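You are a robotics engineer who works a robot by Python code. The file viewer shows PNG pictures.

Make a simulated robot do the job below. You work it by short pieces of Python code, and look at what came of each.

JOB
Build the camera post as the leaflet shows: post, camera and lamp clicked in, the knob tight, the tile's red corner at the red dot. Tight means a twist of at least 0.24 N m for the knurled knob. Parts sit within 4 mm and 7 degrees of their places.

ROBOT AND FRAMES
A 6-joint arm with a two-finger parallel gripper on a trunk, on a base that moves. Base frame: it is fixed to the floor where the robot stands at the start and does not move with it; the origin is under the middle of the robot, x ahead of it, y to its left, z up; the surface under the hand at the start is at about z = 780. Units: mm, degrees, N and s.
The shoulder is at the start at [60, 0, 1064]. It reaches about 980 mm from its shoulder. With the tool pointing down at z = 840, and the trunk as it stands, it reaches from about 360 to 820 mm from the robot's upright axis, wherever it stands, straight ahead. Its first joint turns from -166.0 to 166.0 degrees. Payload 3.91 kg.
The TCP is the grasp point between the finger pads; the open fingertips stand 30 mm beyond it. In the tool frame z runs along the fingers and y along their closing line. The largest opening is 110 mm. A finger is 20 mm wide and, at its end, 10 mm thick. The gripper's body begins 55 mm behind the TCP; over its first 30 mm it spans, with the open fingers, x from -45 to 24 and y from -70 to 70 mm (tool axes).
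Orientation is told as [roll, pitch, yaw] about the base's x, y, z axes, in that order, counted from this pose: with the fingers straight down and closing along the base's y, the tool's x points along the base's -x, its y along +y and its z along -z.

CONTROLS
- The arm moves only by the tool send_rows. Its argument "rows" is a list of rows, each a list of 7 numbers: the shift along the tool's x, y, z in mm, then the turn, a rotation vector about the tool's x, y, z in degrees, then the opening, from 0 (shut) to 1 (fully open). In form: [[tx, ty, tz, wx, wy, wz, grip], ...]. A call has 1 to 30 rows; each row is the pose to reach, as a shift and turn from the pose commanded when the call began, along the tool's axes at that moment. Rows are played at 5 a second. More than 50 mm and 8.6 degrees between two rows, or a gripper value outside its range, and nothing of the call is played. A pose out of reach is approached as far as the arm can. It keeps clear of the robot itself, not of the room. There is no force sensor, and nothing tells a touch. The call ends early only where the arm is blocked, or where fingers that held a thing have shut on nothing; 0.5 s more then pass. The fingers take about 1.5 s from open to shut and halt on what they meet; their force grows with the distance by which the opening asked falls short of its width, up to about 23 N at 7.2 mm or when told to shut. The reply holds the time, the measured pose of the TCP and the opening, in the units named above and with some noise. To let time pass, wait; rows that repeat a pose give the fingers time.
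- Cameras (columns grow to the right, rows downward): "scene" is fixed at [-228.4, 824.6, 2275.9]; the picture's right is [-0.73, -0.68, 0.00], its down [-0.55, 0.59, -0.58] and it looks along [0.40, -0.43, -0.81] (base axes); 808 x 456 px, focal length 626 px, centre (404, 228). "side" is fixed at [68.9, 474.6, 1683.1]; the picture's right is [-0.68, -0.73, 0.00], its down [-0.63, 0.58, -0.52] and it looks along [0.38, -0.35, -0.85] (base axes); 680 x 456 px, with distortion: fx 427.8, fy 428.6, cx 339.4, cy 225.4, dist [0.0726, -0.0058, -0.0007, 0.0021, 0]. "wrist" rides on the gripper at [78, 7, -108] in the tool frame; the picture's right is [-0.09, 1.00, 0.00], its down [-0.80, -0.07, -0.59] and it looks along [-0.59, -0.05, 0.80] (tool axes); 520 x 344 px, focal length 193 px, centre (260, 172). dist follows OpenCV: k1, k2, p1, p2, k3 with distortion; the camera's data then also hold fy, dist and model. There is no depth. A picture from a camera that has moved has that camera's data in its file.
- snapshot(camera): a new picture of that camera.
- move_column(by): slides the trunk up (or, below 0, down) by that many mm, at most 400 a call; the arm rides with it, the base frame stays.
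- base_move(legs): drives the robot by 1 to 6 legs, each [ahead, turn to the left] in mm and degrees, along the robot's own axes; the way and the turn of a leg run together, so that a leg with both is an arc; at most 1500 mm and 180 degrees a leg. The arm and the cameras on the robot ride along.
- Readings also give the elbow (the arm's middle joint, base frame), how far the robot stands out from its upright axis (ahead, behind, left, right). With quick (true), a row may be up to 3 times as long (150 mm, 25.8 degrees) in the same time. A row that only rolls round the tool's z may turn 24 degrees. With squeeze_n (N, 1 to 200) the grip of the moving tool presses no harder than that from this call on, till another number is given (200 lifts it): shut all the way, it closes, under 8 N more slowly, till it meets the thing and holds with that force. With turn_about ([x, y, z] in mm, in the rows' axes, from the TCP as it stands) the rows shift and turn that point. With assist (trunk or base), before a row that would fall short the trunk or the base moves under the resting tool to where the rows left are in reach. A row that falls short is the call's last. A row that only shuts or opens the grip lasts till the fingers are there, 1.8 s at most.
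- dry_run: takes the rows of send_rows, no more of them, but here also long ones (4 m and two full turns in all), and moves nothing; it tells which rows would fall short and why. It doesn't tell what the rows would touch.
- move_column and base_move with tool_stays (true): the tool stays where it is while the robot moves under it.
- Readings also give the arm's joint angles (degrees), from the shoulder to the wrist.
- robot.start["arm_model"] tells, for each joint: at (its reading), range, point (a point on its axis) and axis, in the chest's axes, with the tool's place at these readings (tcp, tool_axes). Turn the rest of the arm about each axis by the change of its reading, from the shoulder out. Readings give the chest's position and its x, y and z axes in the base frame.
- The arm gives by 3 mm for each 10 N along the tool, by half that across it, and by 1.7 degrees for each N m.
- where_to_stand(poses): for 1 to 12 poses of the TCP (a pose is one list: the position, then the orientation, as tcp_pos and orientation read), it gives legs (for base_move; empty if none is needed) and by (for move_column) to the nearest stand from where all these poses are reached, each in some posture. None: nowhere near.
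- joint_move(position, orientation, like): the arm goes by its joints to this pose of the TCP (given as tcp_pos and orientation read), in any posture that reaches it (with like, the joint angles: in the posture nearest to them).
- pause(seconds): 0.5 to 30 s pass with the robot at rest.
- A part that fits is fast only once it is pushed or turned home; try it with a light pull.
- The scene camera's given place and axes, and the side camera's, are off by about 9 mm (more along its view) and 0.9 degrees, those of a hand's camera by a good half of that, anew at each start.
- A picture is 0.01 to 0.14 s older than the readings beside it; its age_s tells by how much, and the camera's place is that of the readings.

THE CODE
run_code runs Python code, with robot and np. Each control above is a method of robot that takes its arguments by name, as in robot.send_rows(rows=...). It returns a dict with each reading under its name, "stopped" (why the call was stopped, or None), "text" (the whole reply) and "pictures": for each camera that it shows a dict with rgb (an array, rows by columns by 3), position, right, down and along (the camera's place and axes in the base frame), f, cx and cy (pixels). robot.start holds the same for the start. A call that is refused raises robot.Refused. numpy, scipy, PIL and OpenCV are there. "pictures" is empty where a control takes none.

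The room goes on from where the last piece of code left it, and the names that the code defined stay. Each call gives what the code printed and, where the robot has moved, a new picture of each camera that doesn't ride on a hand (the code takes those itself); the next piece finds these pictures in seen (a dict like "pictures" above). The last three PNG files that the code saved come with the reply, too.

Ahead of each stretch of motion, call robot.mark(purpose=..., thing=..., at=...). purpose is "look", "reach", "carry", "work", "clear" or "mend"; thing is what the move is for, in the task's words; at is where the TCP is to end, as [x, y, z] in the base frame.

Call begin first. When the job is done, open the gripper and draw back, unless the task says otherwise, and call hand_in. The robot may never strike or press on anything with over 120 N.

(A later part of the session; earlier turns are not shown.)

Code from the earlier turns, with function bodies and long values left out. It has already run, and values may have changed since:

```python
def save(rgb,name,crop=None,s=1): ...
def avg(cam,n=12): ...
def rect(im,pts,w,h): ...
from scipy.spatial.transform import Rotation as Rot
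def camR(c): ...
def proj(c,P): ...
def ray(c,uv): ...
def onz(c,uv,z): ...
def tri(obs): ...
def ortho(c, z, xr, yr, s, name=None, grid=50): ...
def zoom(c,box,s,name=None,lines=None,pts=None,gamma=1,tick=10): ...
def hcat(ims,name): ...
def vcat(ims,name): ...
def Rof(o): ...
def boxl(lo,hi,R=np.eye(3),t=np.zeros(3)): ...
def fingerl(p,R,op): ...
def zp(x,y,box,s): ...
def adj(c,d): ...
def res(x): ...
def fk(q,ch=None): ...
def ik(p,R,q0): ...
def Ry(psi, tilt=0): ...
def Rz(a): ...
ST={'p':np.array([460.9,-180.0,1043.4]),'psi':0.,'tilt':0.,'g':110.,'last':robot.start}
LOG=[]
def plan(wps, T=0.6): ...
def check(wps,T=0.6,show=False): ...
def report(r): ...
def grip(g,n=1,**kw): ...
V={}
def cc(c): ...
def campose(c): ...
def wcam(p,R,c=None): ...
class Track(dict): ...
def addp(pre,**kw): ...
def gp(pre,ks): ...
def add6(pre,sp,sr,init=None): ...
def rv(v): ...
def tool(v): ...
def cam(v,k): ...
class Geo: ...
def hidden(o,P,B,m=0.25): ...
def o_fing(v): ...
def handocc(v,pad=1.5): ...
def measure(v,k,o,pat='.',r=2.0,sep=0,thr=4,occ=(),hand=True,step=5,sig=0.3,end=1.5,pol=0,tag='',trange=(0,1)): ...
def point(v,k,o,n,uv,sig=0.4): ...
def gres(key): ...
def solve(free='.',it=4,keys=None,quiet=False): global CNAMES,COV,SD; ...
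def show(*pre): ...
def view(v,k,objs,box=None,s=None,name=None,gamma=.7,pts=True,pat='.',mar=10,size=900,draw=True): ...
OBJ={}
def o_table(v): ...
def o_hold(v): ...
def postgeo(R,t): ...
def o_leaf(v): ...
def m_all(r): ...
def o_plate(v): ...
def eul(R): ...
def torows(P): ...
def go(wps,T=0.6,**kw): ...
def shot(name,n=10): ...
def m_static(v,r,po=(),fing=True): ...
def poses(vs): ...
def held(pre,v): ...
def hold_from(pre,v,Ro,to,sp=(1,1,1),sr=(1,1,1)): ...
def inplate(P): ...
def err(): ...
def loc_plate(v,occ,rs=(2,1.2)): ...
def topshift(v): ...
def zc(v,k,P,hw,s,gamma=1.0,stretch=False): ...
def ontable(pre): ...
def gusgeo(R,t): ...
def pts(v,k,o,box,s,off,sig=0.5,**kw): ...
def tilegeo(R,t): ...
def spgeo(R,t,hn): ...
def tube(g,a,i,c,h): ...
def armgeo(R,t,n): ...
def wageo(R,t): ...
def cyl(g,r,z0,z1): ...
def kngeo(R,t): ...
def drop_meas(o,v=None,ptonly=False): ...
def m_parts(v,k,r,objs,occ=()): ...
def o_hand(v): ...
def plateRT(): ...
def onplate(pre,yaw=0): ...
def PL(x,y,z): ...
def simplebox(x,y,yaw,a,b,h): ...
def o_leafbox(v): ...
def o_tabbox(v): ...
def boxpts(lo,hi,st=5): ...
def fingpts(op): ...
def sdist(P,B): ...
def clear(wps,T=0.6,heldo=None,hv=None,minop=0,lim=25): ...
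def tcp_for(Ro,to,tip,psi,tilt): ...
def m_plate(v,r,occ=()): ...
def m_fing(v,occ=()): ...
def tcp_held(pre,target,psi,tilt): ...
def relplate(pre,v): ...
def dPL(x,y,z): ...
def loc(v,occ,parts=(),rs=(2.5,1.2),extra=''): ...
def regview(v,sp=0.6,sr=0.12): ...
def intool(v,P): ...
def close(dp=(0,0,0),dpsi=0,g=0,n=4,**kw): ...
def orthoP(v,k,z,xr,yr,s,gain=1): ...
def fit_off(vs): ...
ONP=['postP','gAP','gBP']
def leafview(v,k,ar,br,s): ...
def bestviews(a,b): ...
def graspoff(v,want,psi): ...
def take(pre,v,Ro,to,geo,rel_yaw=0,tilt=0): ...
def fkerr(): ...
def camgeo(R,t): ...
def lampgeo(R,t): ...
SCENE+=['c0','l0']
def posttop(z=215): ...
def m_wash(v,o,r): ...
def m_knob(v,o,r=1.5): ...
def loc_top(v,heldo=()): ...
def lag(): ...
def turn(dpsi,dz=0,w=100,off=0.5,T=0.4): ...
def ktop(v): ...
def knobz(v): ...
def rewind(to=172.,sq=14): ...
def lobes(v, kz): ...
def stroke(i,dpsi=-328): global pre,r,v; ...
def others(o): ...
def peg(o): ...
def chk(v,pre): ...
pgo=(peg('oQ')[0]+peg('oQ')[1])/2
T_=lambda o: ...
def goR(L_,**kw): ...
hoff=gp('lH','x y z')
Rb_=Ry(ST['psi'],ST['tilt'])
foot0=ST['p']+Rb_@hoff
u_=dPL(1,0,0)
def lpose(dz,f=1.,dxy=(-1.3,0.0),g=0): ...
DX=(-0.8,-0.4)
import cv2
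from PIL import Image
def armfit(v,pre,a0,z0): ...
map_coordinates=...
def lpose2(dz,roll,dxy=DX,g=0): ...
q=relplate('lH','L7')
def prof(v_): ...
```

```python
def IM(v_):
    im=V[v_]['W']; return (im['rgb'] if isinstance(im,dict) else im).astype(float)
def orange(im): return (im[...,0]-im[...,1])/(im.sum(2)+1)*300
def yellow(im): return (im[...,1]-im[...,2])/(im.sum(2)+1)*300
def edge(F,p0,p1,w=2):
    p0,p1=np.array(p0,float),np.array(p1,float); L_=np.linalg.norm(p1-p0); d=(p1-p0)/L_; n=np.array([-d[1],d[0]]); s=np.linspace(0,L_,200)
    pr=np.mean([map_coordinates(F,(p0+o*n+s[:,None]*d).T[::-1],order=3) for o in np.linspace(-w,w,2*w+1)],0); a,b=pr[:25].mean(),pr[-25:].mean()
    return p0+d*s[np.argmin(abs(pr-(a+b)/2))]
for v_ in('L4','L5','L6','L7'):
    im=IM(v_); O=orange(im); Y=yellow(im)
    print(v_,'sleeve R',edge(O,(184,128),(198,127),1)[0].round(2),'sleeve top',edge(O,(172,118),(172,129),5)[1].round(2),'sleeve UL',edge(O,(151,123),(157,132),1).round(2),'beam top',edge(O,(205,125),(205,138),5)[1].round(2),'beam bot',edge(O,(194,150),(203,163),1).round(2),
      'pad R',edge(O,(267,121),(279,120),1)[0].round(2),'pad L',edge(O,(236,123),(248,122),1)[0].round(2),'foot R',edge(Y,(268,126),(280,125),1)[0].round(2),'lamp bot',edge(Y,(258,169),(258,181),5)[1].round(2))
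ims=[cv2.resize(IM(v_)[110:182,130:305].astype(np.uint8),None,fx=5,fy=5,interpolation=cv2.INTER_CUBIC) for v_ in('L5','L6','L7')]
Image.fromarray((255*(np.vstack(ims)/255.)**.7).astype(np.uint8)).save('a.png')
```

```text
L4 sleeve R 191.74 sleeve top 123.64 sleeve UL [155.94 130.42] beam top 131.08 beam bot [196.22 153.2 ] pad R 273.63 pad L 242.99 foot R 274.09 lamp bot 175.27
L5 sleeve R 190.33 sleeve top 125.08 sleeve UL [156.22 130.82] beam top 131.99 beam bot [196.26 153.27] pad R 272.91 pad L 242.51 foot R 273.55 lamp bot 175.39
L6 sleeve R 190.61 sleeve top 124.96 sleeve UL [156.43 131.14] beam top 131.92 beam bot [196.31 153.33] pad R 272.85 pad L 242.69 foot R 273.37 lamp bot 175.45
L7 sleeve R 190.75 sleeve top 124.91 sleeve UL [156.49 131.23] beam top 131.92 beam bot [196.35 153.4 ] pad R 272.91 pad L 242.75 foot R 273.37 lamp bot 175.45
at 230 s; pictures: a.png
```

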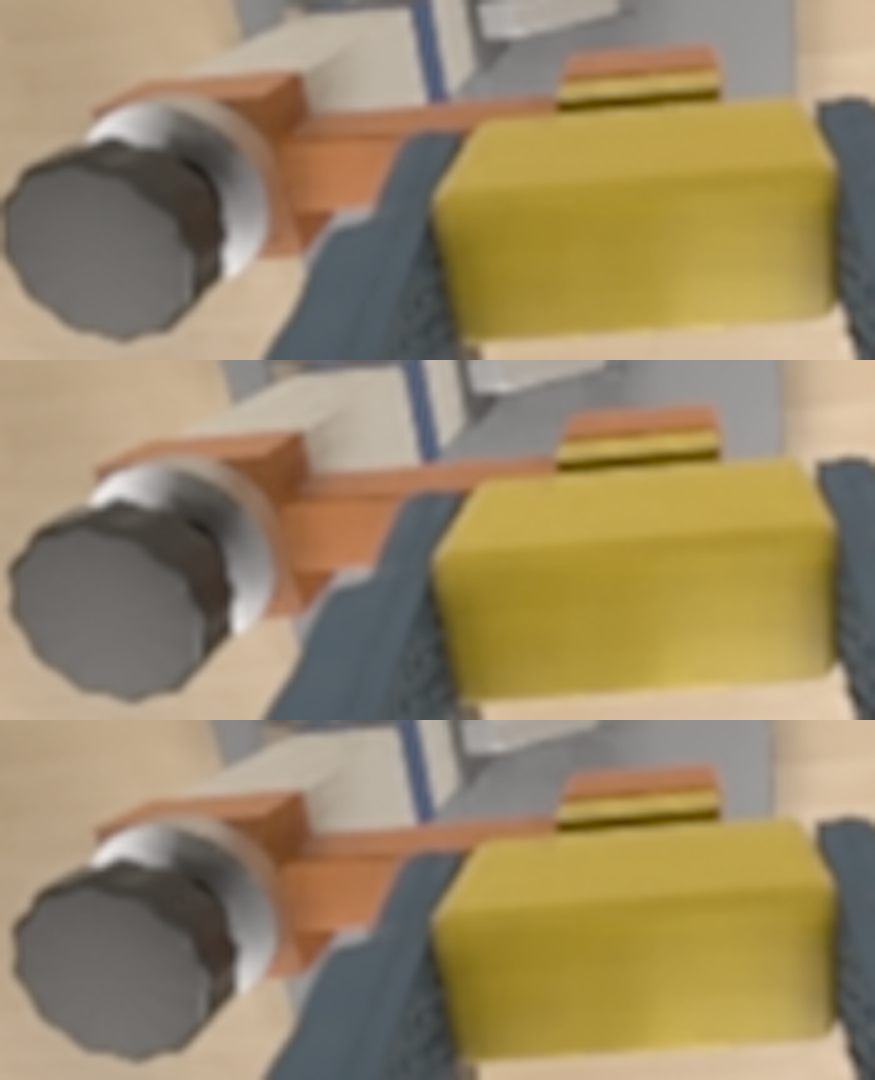

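```python
pn,Rn,_=lpose2(-14.8,1.3)
pend=pn+dPL(-10,-45,135)
L_=[lpose2(-11,.8),lpose2(-14,1.2),lpose2(-14.8,1.3,g=58),lpose2(-14.6,1.3,g=68),lpose2(-12,1.3,g=76)]
p1=L_[-1][0]
sv=dict(ST); ST.update(p=p1.copy(),g=76.,Rc=None)
addp('lP',x=(pgo[0],1),y=(pgo[1],1),z=(pgo[2],1.5),a=(1.4,1.5),b=(0,1),c=(0,1.5)); OBJ['lP']=lambda v:lampgeo(*onplate('lP',180)); SCENE.append('lP'); ONP.append('lP')
P2=clear([dict(p=p1+dPL(-5,0,50),v=110),dict(p=pend,v=170)])
ST.update(sv)
for i,k in enumerate(P2): L_.append((k[:3],Rot.from_rotvec(u_*1.3*(1-(i+1)/len(P2)),degrees=True).as_matrix()@Rb_,76))
Rc=ST['Rc']; rows=[[float(x) for x in np.r_[Rc.T@(p-ST['p']),Rot.from_matrix(Rc.T@R_).as_rotvec(degrees=True),g/110]] for p,R_,g in L_]
print(np.round(rows,2)); print(robot.dry_run(rows=rows)['text'])
```

```text
9 rows; q min [  2.16   8.5    0.    97.42   2.67  45.1  161.6 ] max [  7.87  14.47   0.   110.67   3.27  64.56 166.79] end [  7.87   8.5    0.    97.42   3.27  64.56 161.6 ] max step [1.56 1.32 0.   2.84 0.19 3.77 1.49]
{'fing-oQ': (19.7, 1), 'fing-wP': (23.9, 1), 'fing-kP': (22.8, 1), 'fing-lP': (9.8, 4)}
[[  -0.64    0.44    3.64    0.49    0.      0.09    0.  ]
 [  -1.16    0.79    6.6     0.89   -0.      0.16    0.  ]
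 [  -1.3     0.88    7.39    0.98    0.      0.17    0.53]
 [  -1.27    0.88    7.19    0.98    0.      0.17    0.62]
 [  -0.82    0.87    4.63    0.98    0.      0.17    0.69]
 [  -0.58    0.85    1.46    0.84   -0.      0.15    0.69]
 [   0.11    0.8    -7.76    0.7    -0.      0.12    0.69]
 [   1.28    0.94  -23.13    0.56   -0.      0.1     0.69]
 [   3.06    4.46  -43.31    0.42    0.      0.07    0.69]
 [   5.31   12.47  -65.64    0.27   -0.      0.05    0.69]
 [   8.04   24.81  -90.04    0.13    0.      0.02    0.69]
 [  10.41   36.05 -110.73   -0.01   -0.     -0.      0.69]
 [  11.84   42.84 -123.22   -0.15    0.     -0.03    0.69]
 [  12.33   45.17 -127.53   -0.3    -0.     -0.05    0.69]]
every row is in reach
at 230 s; pictures: scene, side
```

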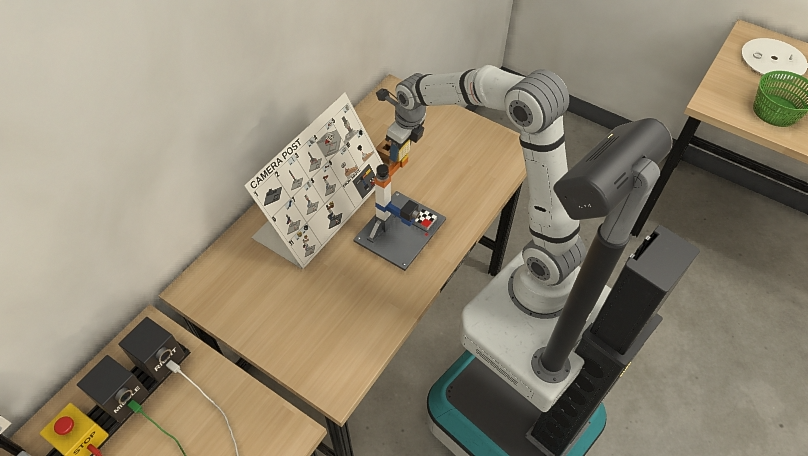

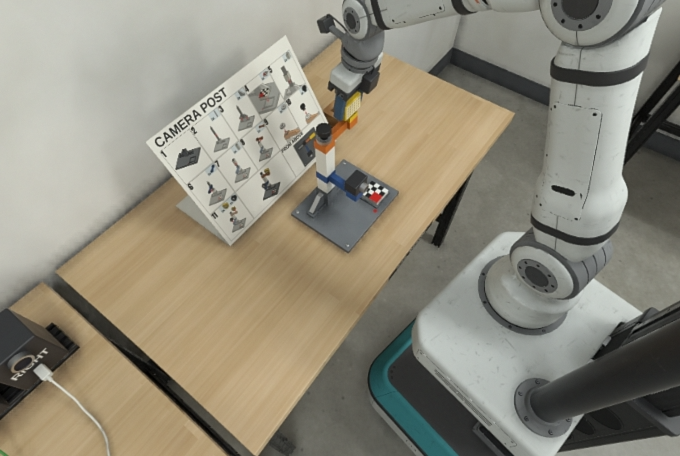

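```python
robot.mark(purpose='clear',thing='lamp',at=[float(x) for x in pend])
r=goR([lpose2(-11,.8),lpose2(-14.8,1.3),lpose2(-14.8,1.3,g=76)])
if r['opening']>70 and not r['stopped']:
    r=goR(L_[5:]); ST['Rc']=None
    d=shot('F1'); loc('F1',ONP,['tP','gAP','gBP'],rs=(3,2,1.2))
    view('F1','W',['lP','oQ','kP','cP','bQ','tP','gAP','gBP'],[130,40,350,200],5,'a.png',pts=False)
    view('F1','W',['lP'],[130,10,350,200],5,'b.png',draw=False)
    view('F1','C',['lP'],[225,70,415,260],5,'c.png',draw=False)
```

```text
t 231.1 cmd [ 555.76  -12.22 1051.81] -170.6 -10.0 | err [-0.16 -0.08 -0.81] rot [1.07 0.17 0.03] | fk err [ 0.02 -0.65  0.28] | open 76.1 stopped None | q [2.7, 15.1, 0.0, 111.0, 4.4, 44.5, 165.1] chest [0.3, -0.5, 1065.0]
t 233.4 cmd [ 553.22  -58.25 1186.81] -170.6 -10.0 | err [0.38 0.35 0.19] rot [ 0.   -0.    0.04] | fk err [ 0.36 -0.03  0.19] | open 76.1 stopped None | q [7.9, 8.5, 0.0, 97.6, 3.3, 64.3, 161.4] chest [0.2, -0.5, 1065.0]
F1 cam-derived err [0.91 0.8  0.39] [-0.13 -0.07  0.03]
F1           fit-cmd [1.25 0.82 0.13] [-0.08 -0.03  0.03] cam [-0.22  1.04  0.22] [-0.25 -0.06 -0.08] fk [ 0.36 -0.03  0.19] [-0.02 -0.08  0.15]
F1 W box [130, 40, 350, 200] s 5
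F1 W box [130, 10, 350, 200] s 5
F1 C box [225, 70, 415, 260] s 5
at 233 s; pictures: scene, side, a.png, b.png, c.png
```

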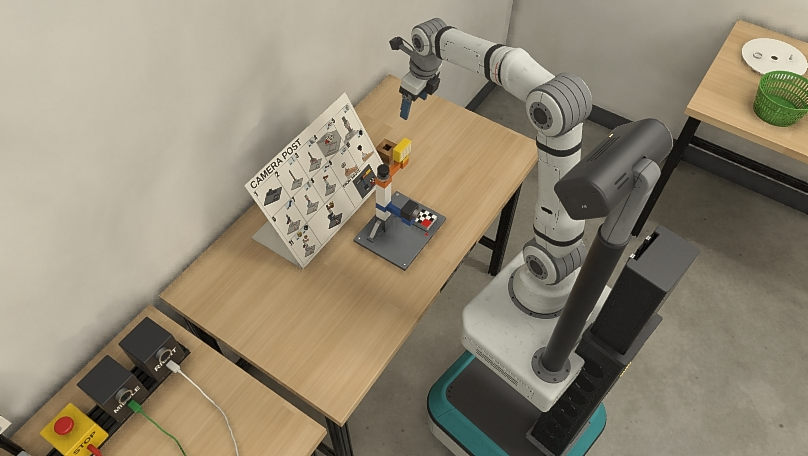

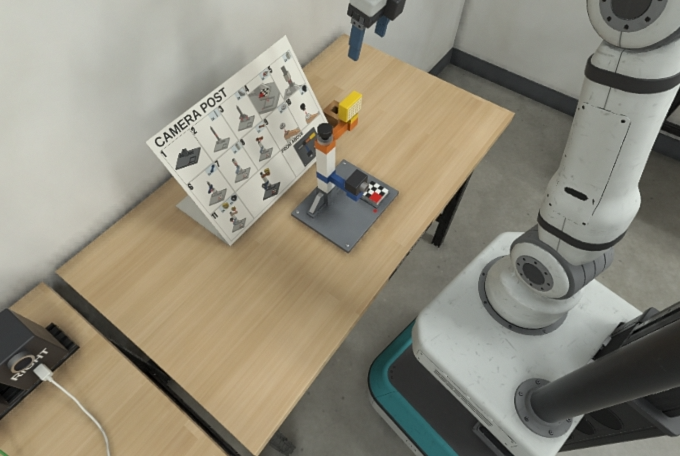

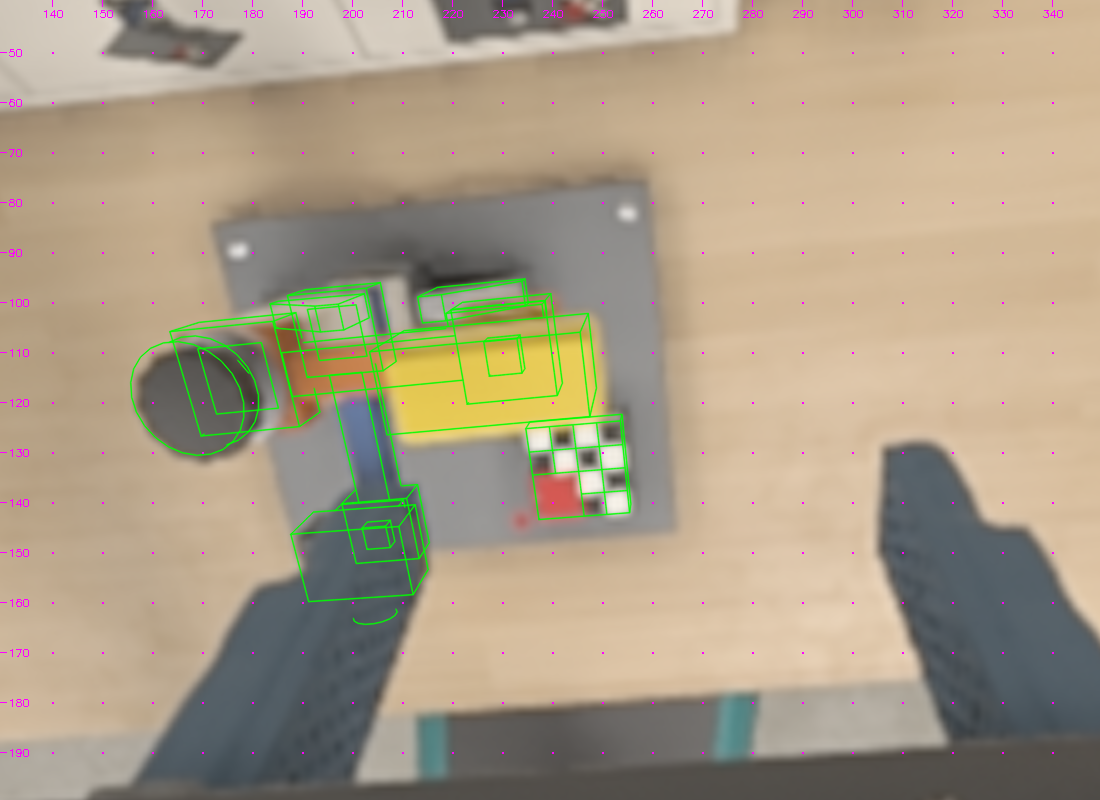

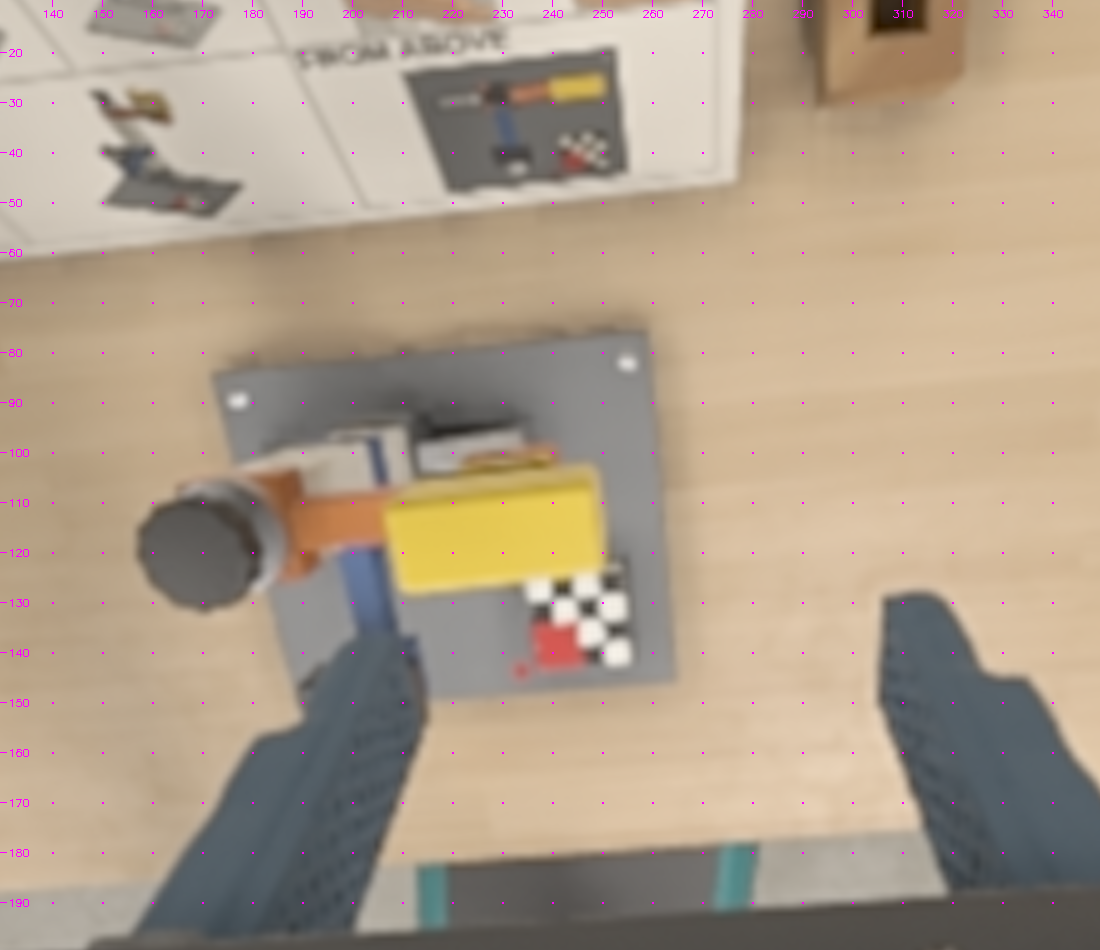

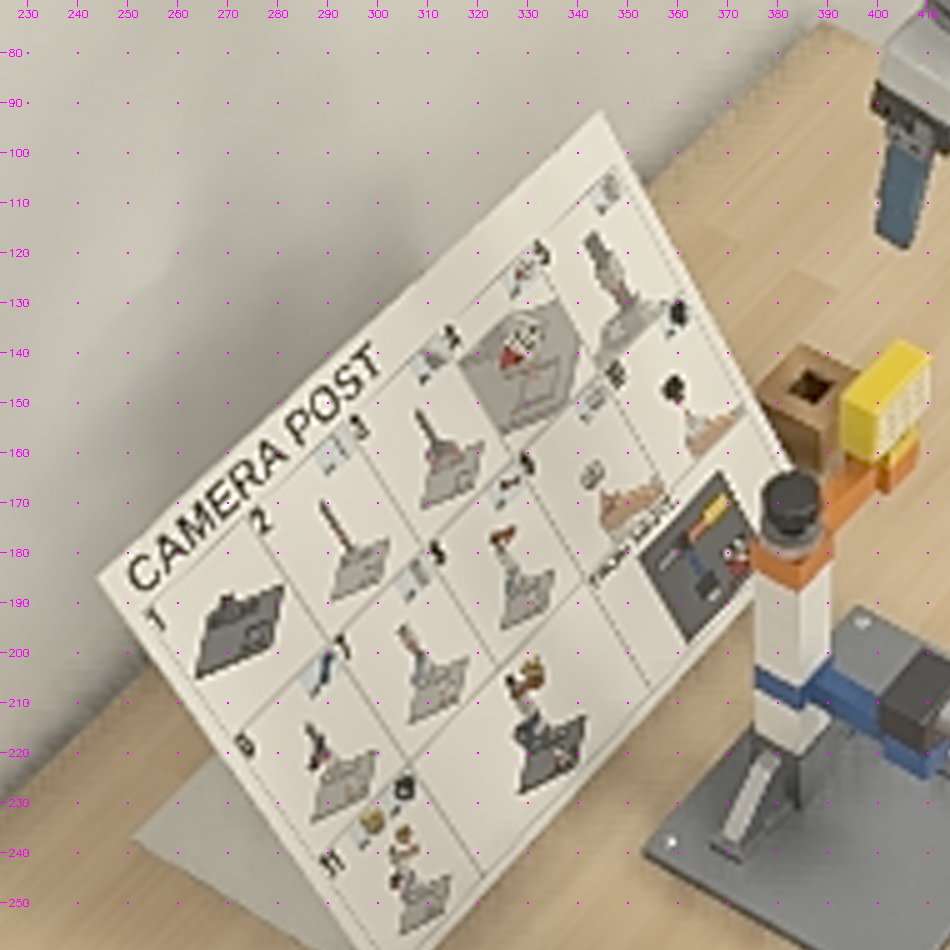

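```python
def IMk(v_,k):
    im=V[v_][k]; return (im['rgb'] if isinstance(im,dict) else im).astype(np.float32)
def shift(va,vb,k,box):
    x0,y0,x1,y1=box; A_=IMk(va,k); B_=IMk(vb,k); yy,xx=np.mgrid[y0:y1,x0:x1]
    from scipy.optimize import least_squares
    a=A_[y0:y1,x0:x1]
    def f(p): return np.concatenate([(map_coordinates(B_[...,c],[yy+p[1],xx+p[0]],order=3)*p[2]-a[...,c]).ravel() for c in range(3)])
    return least_squares(f,[.05,.05,1],diff_step=None,loss='soft_l1',f_scale=5,x_scale=1,jac=lambda p:np.array([(f(p+e*.02)-f(p-e*.02))/.04 for e in np.eye(3)]).T).x.round(2)
for vb in('L2','L3','L5','L6','L7','F1'): print(vb,'knob side',shift('L1',vb,'S',(316,122,331,143)),'knob scene',shift('L1',vb,'C',(375,162,389,180)),'cam side',shift('L1',vb,'S',(343,168,368,198)))
show('kP'); show('cP'); show('bQ'); show('postP')
view('F1','S',['lP','oQ','kP','cP','bQ'],[300,80,400,225],7,'a.png',pts=False)
view('F1','C',['lP','oQ','kP','cP','bQ'],[360,130,440,245],9,'b.png',pts=False)
view('F1','S',['lP'],[280,80,410,255],6,'c.png',draw=False)
```

```text
L2 knob side [ 0. -0.  1.] knob scene [0. 0. 1.] cam side [-0.01  0.    1.  ]
L3 knob side [0.01 0.   1.  ] knob scene [0.01 0.01 1.  ] cam side [ 0.03 -0.04  0.92]
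L5 knob side [ 0.06 -0.03  1.01] knob scene [ 0.05 -0.03  1.01] cam side [ 0.06 -0.01  0.92]
L6 knob side [ 0.7  -0.44  1.01] knob scene [ 0.6  -0.4   1.01] cam side [0.75 0.85 0.9 ]
L7 knob side [ 0.16 -0.52  1.  ] knob scene [ 0.22 -0.39  1.01] cam side [0.45 0.84 0.9 ]
F1 knob side [ 1.19 -0.51  0.98] knob scene [ 0.97 -0.45  0.99] cam side [0.7  0.49 0.9 ]
kP x=0.17(0.00) y=0.00(0.00) z=234.50(0.00) a=0.00(0.00) b=0.00(0.00) c=0.00(0.00)
cP x=-84.82(0.42) y=0.49(0.37) z=124.02(0.58) a=-0.18(0.55) b=-0.93(0.47) c=-0.43(0.46)
bQ x=0.03(0.16) y=0.06(0.19) z=102.46(0.43) a=0.17(0.30) b=-0.55(0.43) c=0.02(0.16)
postP x=-0.18(0.15) y=-0.30(0.22) z=10.76(0.42) a=-0.08(0.08) b=0.09(0.05) c=0.87(0.46)
F1 S box [300, 80, 400, 225] s 7
F1 C box [360, 130, 440, 245] s 9
F1 S box [280, 80, 410, 255] s 6
at 233 s; pictures: a.png, b.png, c.png
```

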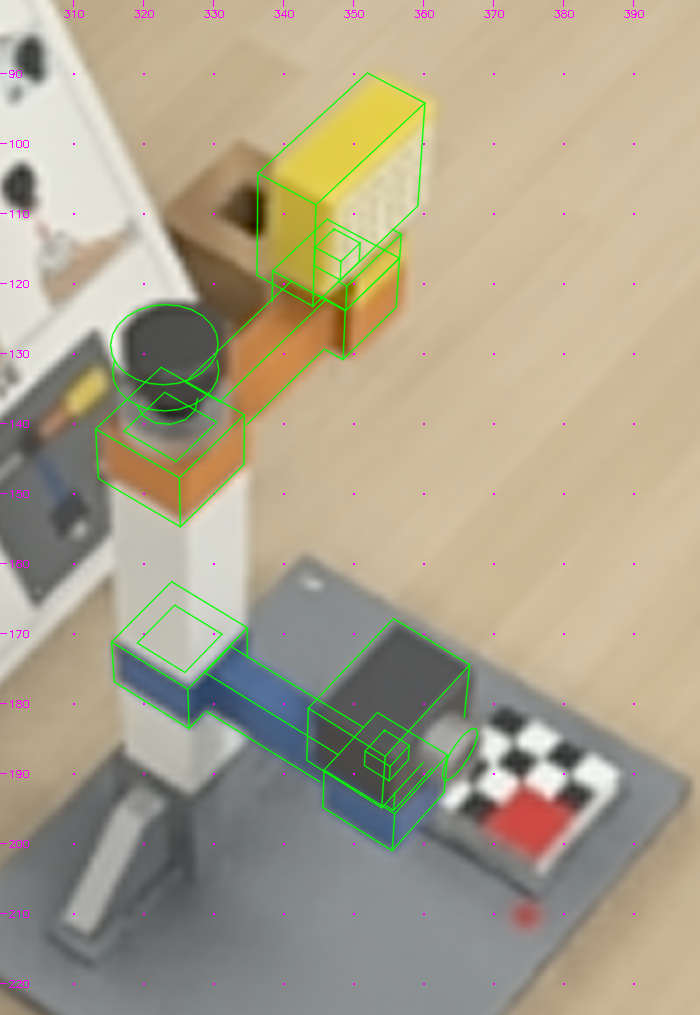

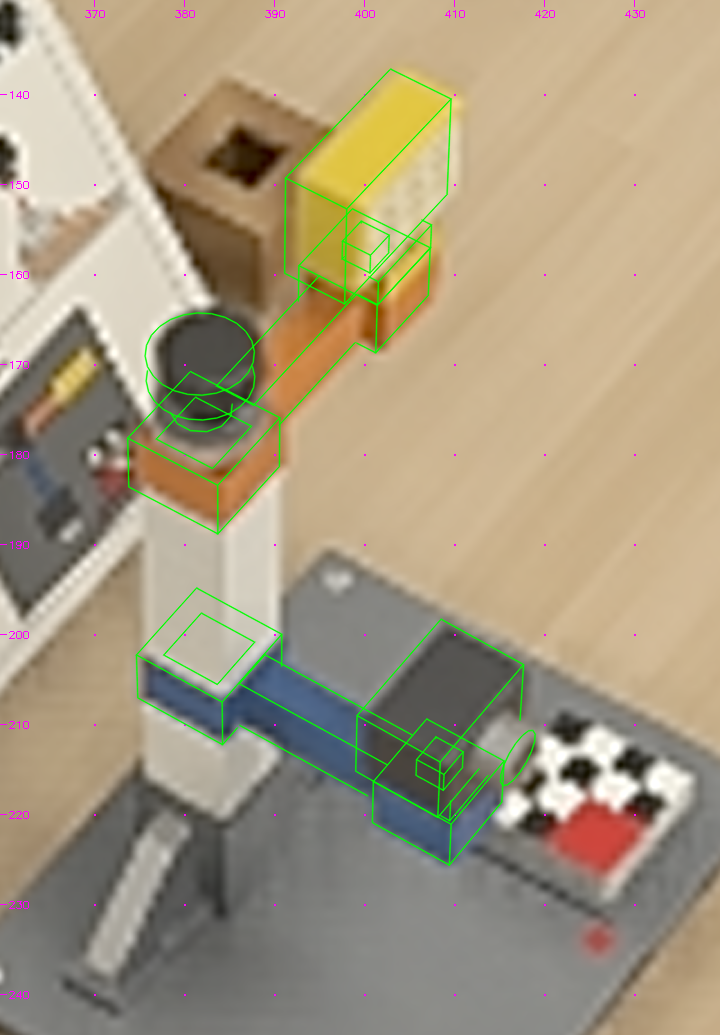

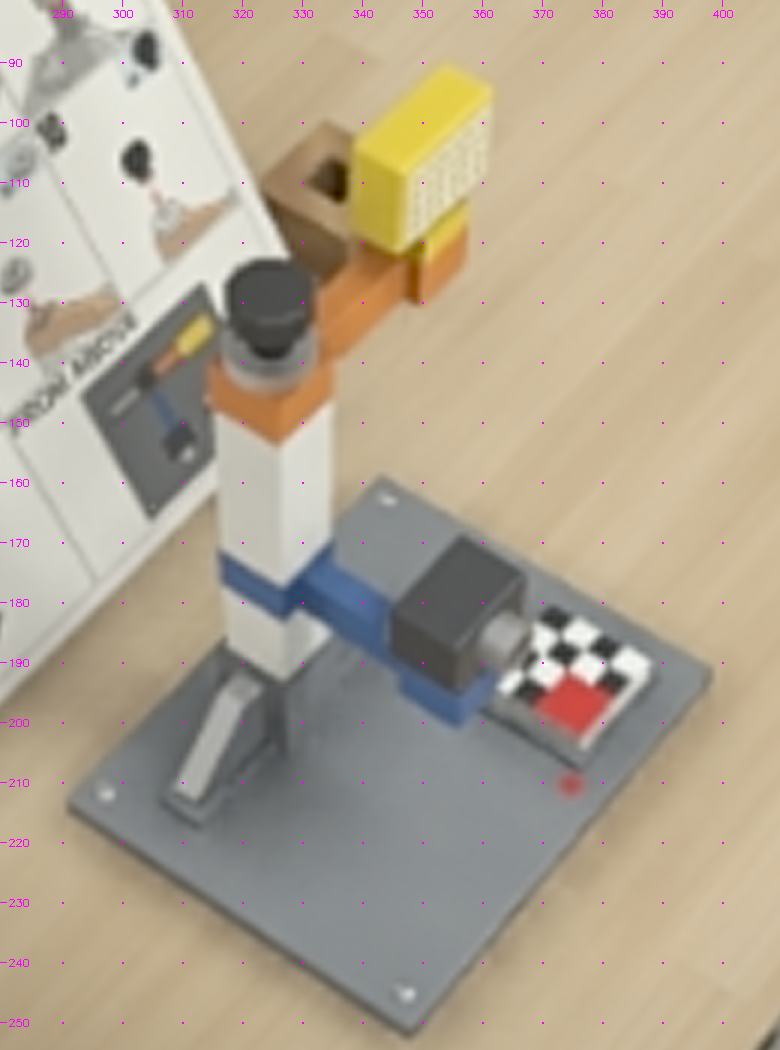

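```python
for i,(k,r_) in enumerate(LOG):
    e_=fk(r_['joint angles'],r_['chest position'])[0]+[0.9,0.7,0.3]-k[:3]
    print(i,r_['clock'],np.round(inplate(k[:3]),1),np.round(k[3:],1),'err',np.round(e_,1),'op',r_['opening'],'ori',r_['orientation'])
print(list(V.keys()))
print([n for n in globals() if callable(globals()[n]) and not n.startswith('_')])
for n in ('KP','TOP','KC','KZ'): print(n,globals()[n])
for o in ('postP','plate','s1P','s2P','wP','kP','gAP'):
    print(o); 
    for Rb,t,lo,hi in OBJ[o]('start').B: print('   ',np.round(inplate(t),1),lo,hi)
```

```text
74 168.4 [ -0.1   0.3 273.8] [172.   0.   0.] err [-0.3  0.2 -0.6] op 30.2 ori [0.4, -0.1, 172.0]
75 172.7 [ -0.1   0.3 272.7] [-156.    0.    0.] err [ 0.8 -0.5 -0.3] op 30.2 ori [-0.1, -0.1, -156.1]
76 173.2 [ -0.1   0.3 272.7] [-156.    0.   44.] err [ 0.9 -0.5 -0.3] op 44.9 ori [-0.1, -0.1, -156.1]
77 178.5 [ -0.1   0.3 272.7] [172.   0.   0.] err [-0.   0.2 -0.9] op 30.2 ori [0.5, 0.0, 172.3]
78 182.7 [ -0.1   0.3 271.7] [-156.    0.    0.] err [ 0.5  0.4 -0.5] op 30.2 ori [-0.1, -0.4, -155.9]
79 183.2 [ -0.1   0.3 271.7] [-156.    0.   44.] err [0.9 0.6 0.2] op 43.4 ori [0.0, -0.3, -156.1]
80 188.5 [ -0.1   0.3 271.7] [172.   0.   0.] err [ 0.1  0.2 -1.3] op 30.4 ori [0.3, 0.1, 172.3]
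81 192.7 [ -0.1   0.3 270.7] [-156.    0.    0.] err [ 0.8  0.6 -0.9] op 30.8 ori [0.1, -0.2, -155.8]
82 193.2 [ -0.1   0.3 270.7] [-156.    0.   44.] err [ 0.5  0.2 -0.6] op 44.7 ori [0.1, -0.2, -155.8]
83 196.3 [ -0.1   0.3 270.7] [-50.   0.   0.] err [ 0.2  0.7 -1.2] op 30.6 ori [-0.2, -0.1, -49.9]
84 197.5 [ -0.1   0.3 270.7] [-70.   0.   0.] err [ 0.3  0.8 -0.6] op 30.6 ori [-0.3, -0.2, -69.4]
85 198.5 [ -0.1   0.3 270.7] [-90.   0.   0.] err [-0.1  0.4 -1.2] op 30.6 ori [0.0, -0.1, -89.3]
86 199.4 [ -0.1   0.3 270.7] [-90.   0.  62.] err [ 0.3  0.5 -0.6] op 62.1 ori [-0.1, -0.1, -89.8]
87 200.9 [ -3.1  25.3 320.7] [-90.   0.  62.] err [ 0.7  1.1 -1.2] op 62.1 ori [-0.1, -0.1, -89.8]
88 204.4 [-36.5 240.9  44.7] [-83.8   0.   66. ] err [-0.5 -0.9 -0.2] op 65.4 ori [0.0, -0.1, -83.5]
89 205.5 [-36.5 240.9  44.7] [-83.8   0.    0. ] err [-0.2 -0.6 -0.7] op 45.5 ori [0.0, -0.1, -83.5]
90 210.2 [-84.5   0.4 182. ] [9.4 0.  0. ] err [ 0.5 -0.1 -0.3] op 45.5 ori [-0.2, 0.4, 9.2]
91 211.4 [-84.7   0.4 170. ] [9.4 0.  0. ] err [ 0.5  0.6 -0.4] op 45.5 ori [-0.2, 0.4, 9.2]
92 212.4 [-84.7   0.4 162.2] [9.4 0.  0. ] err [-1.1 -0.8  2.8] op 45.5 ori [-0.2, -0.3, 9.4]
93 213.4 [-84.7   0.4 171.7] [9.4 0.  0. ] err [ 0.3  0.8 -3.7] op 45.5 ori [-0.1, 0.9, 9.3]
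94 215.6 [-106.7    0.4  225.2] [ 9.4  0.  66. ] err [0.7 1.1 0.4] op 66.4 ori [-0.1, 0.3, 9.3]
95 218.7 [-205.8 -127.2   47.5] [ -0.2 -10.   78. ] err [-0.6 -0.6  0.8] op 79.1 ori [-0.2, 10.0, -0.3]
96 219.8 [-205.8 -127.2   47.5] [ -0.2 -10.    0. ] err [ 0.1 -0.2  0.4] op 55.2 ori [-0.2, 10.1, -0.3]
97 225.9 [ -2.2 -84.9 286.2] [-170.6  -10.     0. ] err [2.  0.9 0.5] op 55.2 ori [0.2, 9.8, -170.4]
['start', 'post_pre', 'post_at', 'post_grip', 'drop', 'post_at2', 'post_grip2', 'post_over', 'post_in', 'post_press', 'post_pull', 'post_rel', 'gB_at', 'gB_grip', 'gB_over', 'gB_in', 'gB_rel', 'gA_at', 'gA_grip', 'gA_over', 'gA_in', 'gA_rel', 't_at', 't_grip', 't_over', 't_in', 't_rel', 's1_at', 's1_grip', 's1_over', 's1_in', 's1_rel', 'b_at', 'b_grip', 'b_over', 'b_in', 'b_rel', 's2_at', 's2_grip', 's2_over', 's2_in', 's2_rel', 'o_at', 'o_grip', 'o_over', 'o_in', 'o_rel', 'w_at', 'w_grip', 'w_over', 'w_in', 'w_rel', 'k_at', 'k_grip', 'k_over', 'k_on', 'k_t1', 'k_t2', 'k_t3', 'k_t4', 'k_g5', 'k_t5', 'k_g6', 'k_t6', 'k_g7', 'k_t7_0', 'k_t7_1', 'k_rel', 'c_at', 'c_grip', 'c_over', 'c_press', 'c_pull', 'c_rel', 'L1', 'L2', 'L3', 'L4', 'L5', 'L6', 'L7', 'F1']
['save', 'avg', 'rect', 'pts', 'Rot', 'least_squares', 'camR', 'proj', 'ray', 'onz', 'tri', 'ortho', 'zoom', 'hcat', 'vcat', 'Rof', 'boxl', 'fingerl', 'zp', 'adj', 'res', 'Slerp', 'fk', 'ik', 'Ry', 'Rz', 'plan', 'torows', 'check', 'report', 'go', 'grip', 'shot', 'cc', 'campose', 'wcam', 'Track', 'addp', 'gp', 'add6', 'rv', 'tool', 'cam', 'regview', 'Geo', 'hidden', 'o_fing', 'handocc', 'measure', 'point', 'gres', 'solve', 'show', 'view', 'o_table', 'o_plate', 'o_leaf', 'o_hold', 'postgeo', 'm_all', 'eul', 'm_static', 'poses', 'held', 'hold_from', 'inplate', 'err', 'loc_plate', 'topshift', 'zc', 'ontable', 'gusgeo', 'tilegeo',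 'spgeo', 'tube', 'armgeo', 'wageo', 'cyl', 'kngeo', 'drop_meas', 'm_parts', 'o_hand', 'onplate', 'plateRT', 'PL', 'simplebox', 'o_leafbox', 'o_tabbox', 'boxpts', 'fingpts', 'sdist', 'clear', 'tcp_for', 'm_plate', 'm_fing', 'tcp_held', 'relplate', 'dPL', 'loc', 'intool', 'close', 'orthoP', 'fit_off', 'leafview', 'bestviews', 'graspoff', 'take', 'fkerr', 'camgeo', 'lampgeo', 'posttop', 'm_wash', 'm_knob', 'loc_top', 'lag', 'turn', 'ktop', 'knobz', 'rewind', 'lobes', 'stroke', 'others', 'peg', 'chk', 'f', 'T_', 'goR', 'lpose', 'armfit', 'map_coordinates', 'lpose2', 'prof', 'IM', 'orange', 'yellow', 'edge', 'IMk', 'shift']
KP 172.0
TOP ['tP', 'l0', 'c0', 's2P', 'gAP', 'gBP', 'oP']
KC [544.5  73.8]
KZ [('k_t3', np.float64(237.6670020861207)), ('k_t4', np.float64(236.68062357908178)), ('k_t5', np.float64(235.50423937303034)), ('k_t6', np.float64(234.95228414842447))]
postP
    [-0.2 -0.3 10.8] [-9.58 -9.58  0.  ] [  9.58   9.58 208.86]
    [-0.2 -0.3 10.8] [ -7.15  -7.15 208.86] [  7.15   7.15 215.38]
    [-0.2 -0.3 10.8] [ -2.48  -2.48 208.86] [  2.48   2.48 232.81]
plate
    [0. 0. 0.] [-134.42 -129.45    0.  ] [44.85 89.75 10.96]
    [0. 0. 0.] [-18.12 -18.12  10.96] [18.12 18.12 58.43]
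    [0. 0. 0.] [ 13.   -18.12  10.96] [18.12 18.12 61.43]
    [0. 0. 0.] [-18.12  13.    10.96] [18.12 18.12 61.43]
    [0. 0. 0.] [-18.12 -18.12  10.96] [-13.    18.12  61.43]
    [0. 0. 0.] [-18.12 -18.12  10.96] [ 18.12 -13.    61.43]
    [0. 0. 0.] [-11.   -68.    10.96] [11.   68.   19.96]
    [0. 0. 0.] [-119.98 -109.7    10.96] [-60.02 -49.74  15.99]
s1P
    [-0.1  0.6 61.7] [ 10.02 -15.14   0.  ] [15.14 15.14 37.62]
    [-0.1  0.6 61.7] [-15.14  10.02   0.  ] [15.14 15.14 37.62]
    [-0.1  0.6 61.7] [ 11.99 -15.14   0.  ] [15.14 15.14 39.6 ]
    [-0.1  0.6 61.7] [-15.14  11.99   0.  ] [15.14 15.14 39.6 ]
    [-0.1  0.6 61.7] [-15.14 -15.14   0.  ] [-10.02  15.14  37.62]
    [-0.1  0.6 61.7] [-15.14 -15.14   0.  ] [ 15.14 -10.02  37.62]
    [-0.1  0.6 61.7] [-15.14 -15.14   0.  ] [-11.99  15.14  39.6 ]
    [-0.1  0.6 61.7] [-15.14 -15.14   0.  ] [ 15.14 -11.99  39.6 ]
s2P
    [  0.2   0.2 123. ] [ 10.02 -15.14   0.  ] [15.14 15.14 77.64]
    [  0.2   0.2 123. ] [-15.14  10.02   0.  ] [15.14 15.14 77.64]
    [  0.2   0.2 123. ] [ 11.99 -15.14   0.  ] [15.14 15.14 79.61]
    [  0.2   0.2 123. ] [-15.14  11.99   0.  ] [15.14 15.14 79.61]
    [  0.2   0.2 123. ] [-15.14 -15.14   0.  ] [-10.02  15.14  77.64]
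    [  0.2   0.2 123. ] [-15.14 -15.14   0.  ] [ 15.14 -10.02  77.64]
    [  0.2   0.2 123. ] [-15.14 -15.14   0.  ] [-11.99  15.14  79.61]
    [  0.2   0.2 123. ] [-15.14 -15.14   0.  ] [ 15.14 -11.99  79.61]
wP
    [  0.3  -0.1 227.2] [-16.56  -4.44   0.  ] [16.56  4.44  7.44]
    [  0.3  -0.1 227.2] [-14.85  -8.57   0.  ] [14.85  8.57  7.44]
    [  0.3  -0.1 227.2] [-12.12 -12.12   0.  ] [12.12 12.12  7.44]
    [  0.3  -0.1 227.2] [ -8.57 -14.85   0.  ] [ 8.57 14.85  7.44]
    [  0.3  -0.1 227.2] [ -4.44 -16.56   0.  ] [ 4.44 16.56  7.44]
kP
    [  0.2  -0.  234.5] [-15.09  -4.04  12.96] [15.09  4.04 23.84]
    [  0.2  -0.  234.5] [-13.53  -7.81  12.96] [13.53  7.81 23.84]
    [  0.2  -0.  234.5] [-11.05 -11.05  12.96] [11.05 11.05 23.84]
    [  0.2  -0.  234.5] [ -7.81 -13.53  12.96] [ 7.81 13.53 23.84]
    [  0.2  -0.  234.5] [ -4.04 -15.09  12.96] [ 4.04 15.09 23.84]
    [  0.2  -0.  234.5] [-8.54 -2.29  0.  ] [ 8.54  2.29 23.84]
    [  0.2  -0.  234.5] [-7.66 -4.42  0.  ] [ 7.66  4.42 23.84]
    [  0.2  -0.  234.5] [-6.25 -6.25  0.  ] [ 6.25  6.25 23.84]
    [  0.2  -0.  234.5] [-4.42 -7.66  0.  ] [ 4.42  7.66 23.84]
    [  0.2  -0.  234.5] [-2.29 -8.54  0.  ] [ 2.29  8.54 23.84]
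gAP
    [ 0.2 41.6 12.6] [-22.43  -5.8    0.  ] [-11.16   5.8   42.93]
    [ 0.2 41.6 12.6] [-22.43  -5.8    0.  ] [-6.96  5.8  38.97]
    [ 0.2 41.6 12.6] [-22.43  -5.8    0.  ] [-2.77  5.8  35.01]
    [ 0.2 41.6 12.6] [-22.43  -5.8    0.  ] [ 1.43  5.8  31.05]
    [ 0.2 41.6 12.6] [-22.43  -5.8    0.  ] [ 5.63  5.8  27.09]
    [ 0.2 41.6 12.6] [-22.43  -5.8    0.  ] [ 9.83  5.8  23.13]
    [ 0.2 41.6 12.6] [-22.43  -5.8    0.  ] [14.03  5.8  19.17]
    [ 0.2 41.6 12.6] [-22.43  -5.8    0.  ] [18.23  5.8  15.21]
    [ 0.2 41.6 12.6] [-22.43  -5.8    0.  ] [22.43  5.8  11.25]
at 233 s; pictures: none, as the robot has not moved
```

```python
for i,(k,r_) in enumerate(LOG[:18]):
    e_=fk(r_['joint angles'],r_['chest position'])[0]+[0.9,0.7,0.3]-k[:3]
    print(i,r_['clock'],np.round(inplate(k[:3]),1),np.round(k[3:],1),'err',np.round(e_,1),'op',r_['opening'],'ori',r_['orientation'])
for vb in('k_rel','c_at','c_grip','c_rel','L3','L4','L5','L6','L7','F1'): print(vb,'knob',shift('L2',vb,'S',(316,122,331,143)),'or.slv',shift('L2',vb,'S',(311,142,337,157)),'blue slv',shift('L2',vb,'S',(313,168,334,185)),'s1 bottom',shift('L2',vb,'S',(318,187,336,197)),'blue pad',shift('L2',vb,'S',(343,190,360,204)),'gus',shift('L2',vb,'S',(305,192,325,218)))
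def crop(v_,k,b,s): return cv2.resize(np.clip(IMk(v_,k)[b[1]:b[3],b[0]:b[2]],0,255).astype(np.uint8),None,fx=s,fy=s,interpolation=cv2.INTER_CUBIC)
b=(300,115,372,222)
Image.fromarray(np.hstack([crop(v_,'S',b,6) for v_ in('L2','L5','L7','F1')])).save('a.png')
D=[np.clip(128+2*(IMk(v_,'S')-IMk('L4','S')),0,255)[b[1]:b[3],b[0]:b[2]].astype(np.uint8) for v_ in('L5','L6','L7','F1')]
Image.fromarray(cv2.resize(np.hstack(D),None,fx=6,fy=6,interpolation=cv2.INTER_CUBIC)).save('b.png')
```

```text
0 2.7 [ 156.1 -242.1  287.5] [ 9.5  0.  55. ] err [ 0.4  1.4 -1.9] op 55.9 ori [0.1, -0.2, 9.3]
1 4.6 [ 154.7 -241.1  201.5] [ 9.5  0.  36. ] err [ 0.9 -0.6  0.1] op 35.6 ori [0.1, -0.2, 9.3]
2 5.3 [ 154.7 -241.1  201.5] [9.5 0.  0. ] err [ 1.4 -0.7 -0.5] op 20.0 ori [0.2, -0.2, 9.3]
3 7.5 [  0.3  -0.6 281.5] [9.5 0.  0. ] err [  80.9 -141.4    7.1] op 0.0 ori [-0.3, -0.5, 9.4]
4 10.5 [  92.2 -210.1  187.5] [ 9.  0. 44.] err [ 0.6  1.5 -0.1] op 43.4 ori [0.0, -0.1, 9.3]
5 11.9 [  92.2 -210.1  187.5] [9. 0. 0.] err [ 1.   1.3 -0.6] op 19.6 ori [0.0, -0.1, 9.3]
6 15.1 [  2.5  -0.7 263.5] [9.2 0.  0. ] err [-0.7  0.  -0.8] op 19.6 ori [-0.1, -0.1, 9.3]
7 16.5 [  2.6  -0.3 239.5] [9.2 0.  0. ] err [-0.2  0.  -0.9] op 19.6 ori [0.0, -0.1, 9.3]
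8 18.2 [  2.6  -0.3 196.5] [9.2 0.  0. ] err [-0.6  0.   2. ] op 19.6 ori [0.0, -0.1, 9.3]
9 19.0 [  2.6  -0.3 190.5] [9.2 0.  0. ] err [-0.1  0.7  8.1] op 19.7 ori [0.0, -0.3, 9.3]
10 20.2 [  2.6  -0.3 203. ] [9.2 0.  0. ] err [ 0.2  0.9 -3.4] op 19.7 ori [-0.1, -0.3, 9.1]
11 21.8 [  2.6  -0.3 203. ] [ 9.2  0.  40. ] err [-0.1  0.5 -1.5] op 39.8 ori [-0.2, 0.2, 9.2]
12 22.9 [-45.6  -2.1 222.5] [ 9.2  0.  40. ] err [-0.4 -0.3 -0.9] op 39.8 ori [-0.2, 0.1, 9.2]
13 26.8 [-206.1 -314.9   45.6] [-69.5 -38.   38. ] err [ 2.  -1.3 -1.1] op 39.8 ori [-0.2, 37.8, -69.4]
14 28.0 [-206.1 -314.9   45.6] [-69.5 -38.    0. ] err [ 2.1 -1.4 -0.1] op 11.0 ori [-0.1, 37.8, -69.4]
15 31.8 [  0.3 -53.3  73.7] [-80.8 -38.    0. ] err [ 0.4 -0.7 -1.1] op 11.0 ori [0.2, 37.8, -80.1]
16 33.4 [ -0.1 -49.7  56.4] [-80.8 -38.    0. ] err [-0.7 -1.4  0.8] op 11.0 ori [0.3, 37.9, -80.1]
17 34.2 [ -0.1 -49.7  56.4] [-80.8 -38.   36. ] err [-0.6 -1.4 -1.2] op 36.0 ori [0.3, 37.9, -80.1]
k_rel knob [-0.3   0.    0.91] or.slv [-0.07 -0.01  0.95] blue slv [0.15 0.04 0.94] s1 bottom [0.11 0.05 0.97] blue pad [ 0.1  -0.08  0.84] gus [ 0.04 -0.04  0.96]
c_at knob [-2.01 -2.97  0.31] or.slv [6.   6.88 0.75] blue slv [0.89 0.34 1.08] s1 bottom [ 0.16 -0.01  1.01] blue pad [ 0.1  -0.03  0.86] gus [ 0.06 -0.05  1.01]
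c_grip knob [-2.67 -3.19  0.31] or.slv [-0.34  5.68  0.73] blue slv [ 0.43 -0.04  1.08] s1 bottom [ 0.16 -0.02  1.01] blue pad [ 0.11 -0.02  0.86] gus [ 0.06 -0.05  1.01]
c_rel knob [0.01 0.01 1.01] or.slv [-0.05  0.01  1.02] blue slv [-0.01 -0.02  0.99] s1 bottom [ 0.03 -0.    0.97] blue pad [0.21 0.26 0.87] gus [0. 0. 1.]
L3 knob [0.01 0.   1.  ] or.slv [-0.07 -0.01  0.96] blue slv [0.09 0.04 0.96] s1 bottom [ 0.05 -0.    0.97] blue pad [0.2  0.24 0.87] gus [ 0.02 -0.02  0.98]
L4 knob [-0.03  0.02  1.01] or.slv [-0.05  0.07  0.96] blue slv [0.07 0.05 0.96] s1 bottom [ 0.05 -0.    0.97] blue pad [0.14 0.28 0.87] gus [ 0.02 -0.01  0.98]
L5 knob [ 0.06 -0.03  1.01] or.slv [ 0.02 -0.01  0.96] blue slv [0.07 0.07 0.96] s1 bottom [0.04 0.01 0.97] blue pad [0.19 0.26 0.87] gus [ 0.02 -0.01  0.98]
L6 knob [ 0.7  -0.44  1.01] or.slv [ 0.43 -0.47  0.96] blue slv [ 0.35 -0.1   0.96] s1 bottom [ 0.06 -0.03  0.97] blue pad [0.57 0.94 0.86] gus [ 0.03 -0.05  0.98]
L7 knob [ 0.15 -0.52  1.  ] or.slv [ 0.13 -0.64  0.96] blue slv [ 0.26 -0.14  0.96] s1 bottom [ 0.11 -0.07  0.97] blue pad [0.34 0.95 0.86] gus [ 0.03 -0.04  0.98]
F1 knob [ 1.19 -0.51  0.98] or.slv [ 0.81 -0.41  0.96] blue slv [ 0.47 -0.05  0.96] s1 bottom [ 0.11 -0.1   0.97] blue pad [0.59 0.56 0.86] gus [ 0.04 -0.07  0.98]
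at 233 s; pictures: a.png, b.png
```

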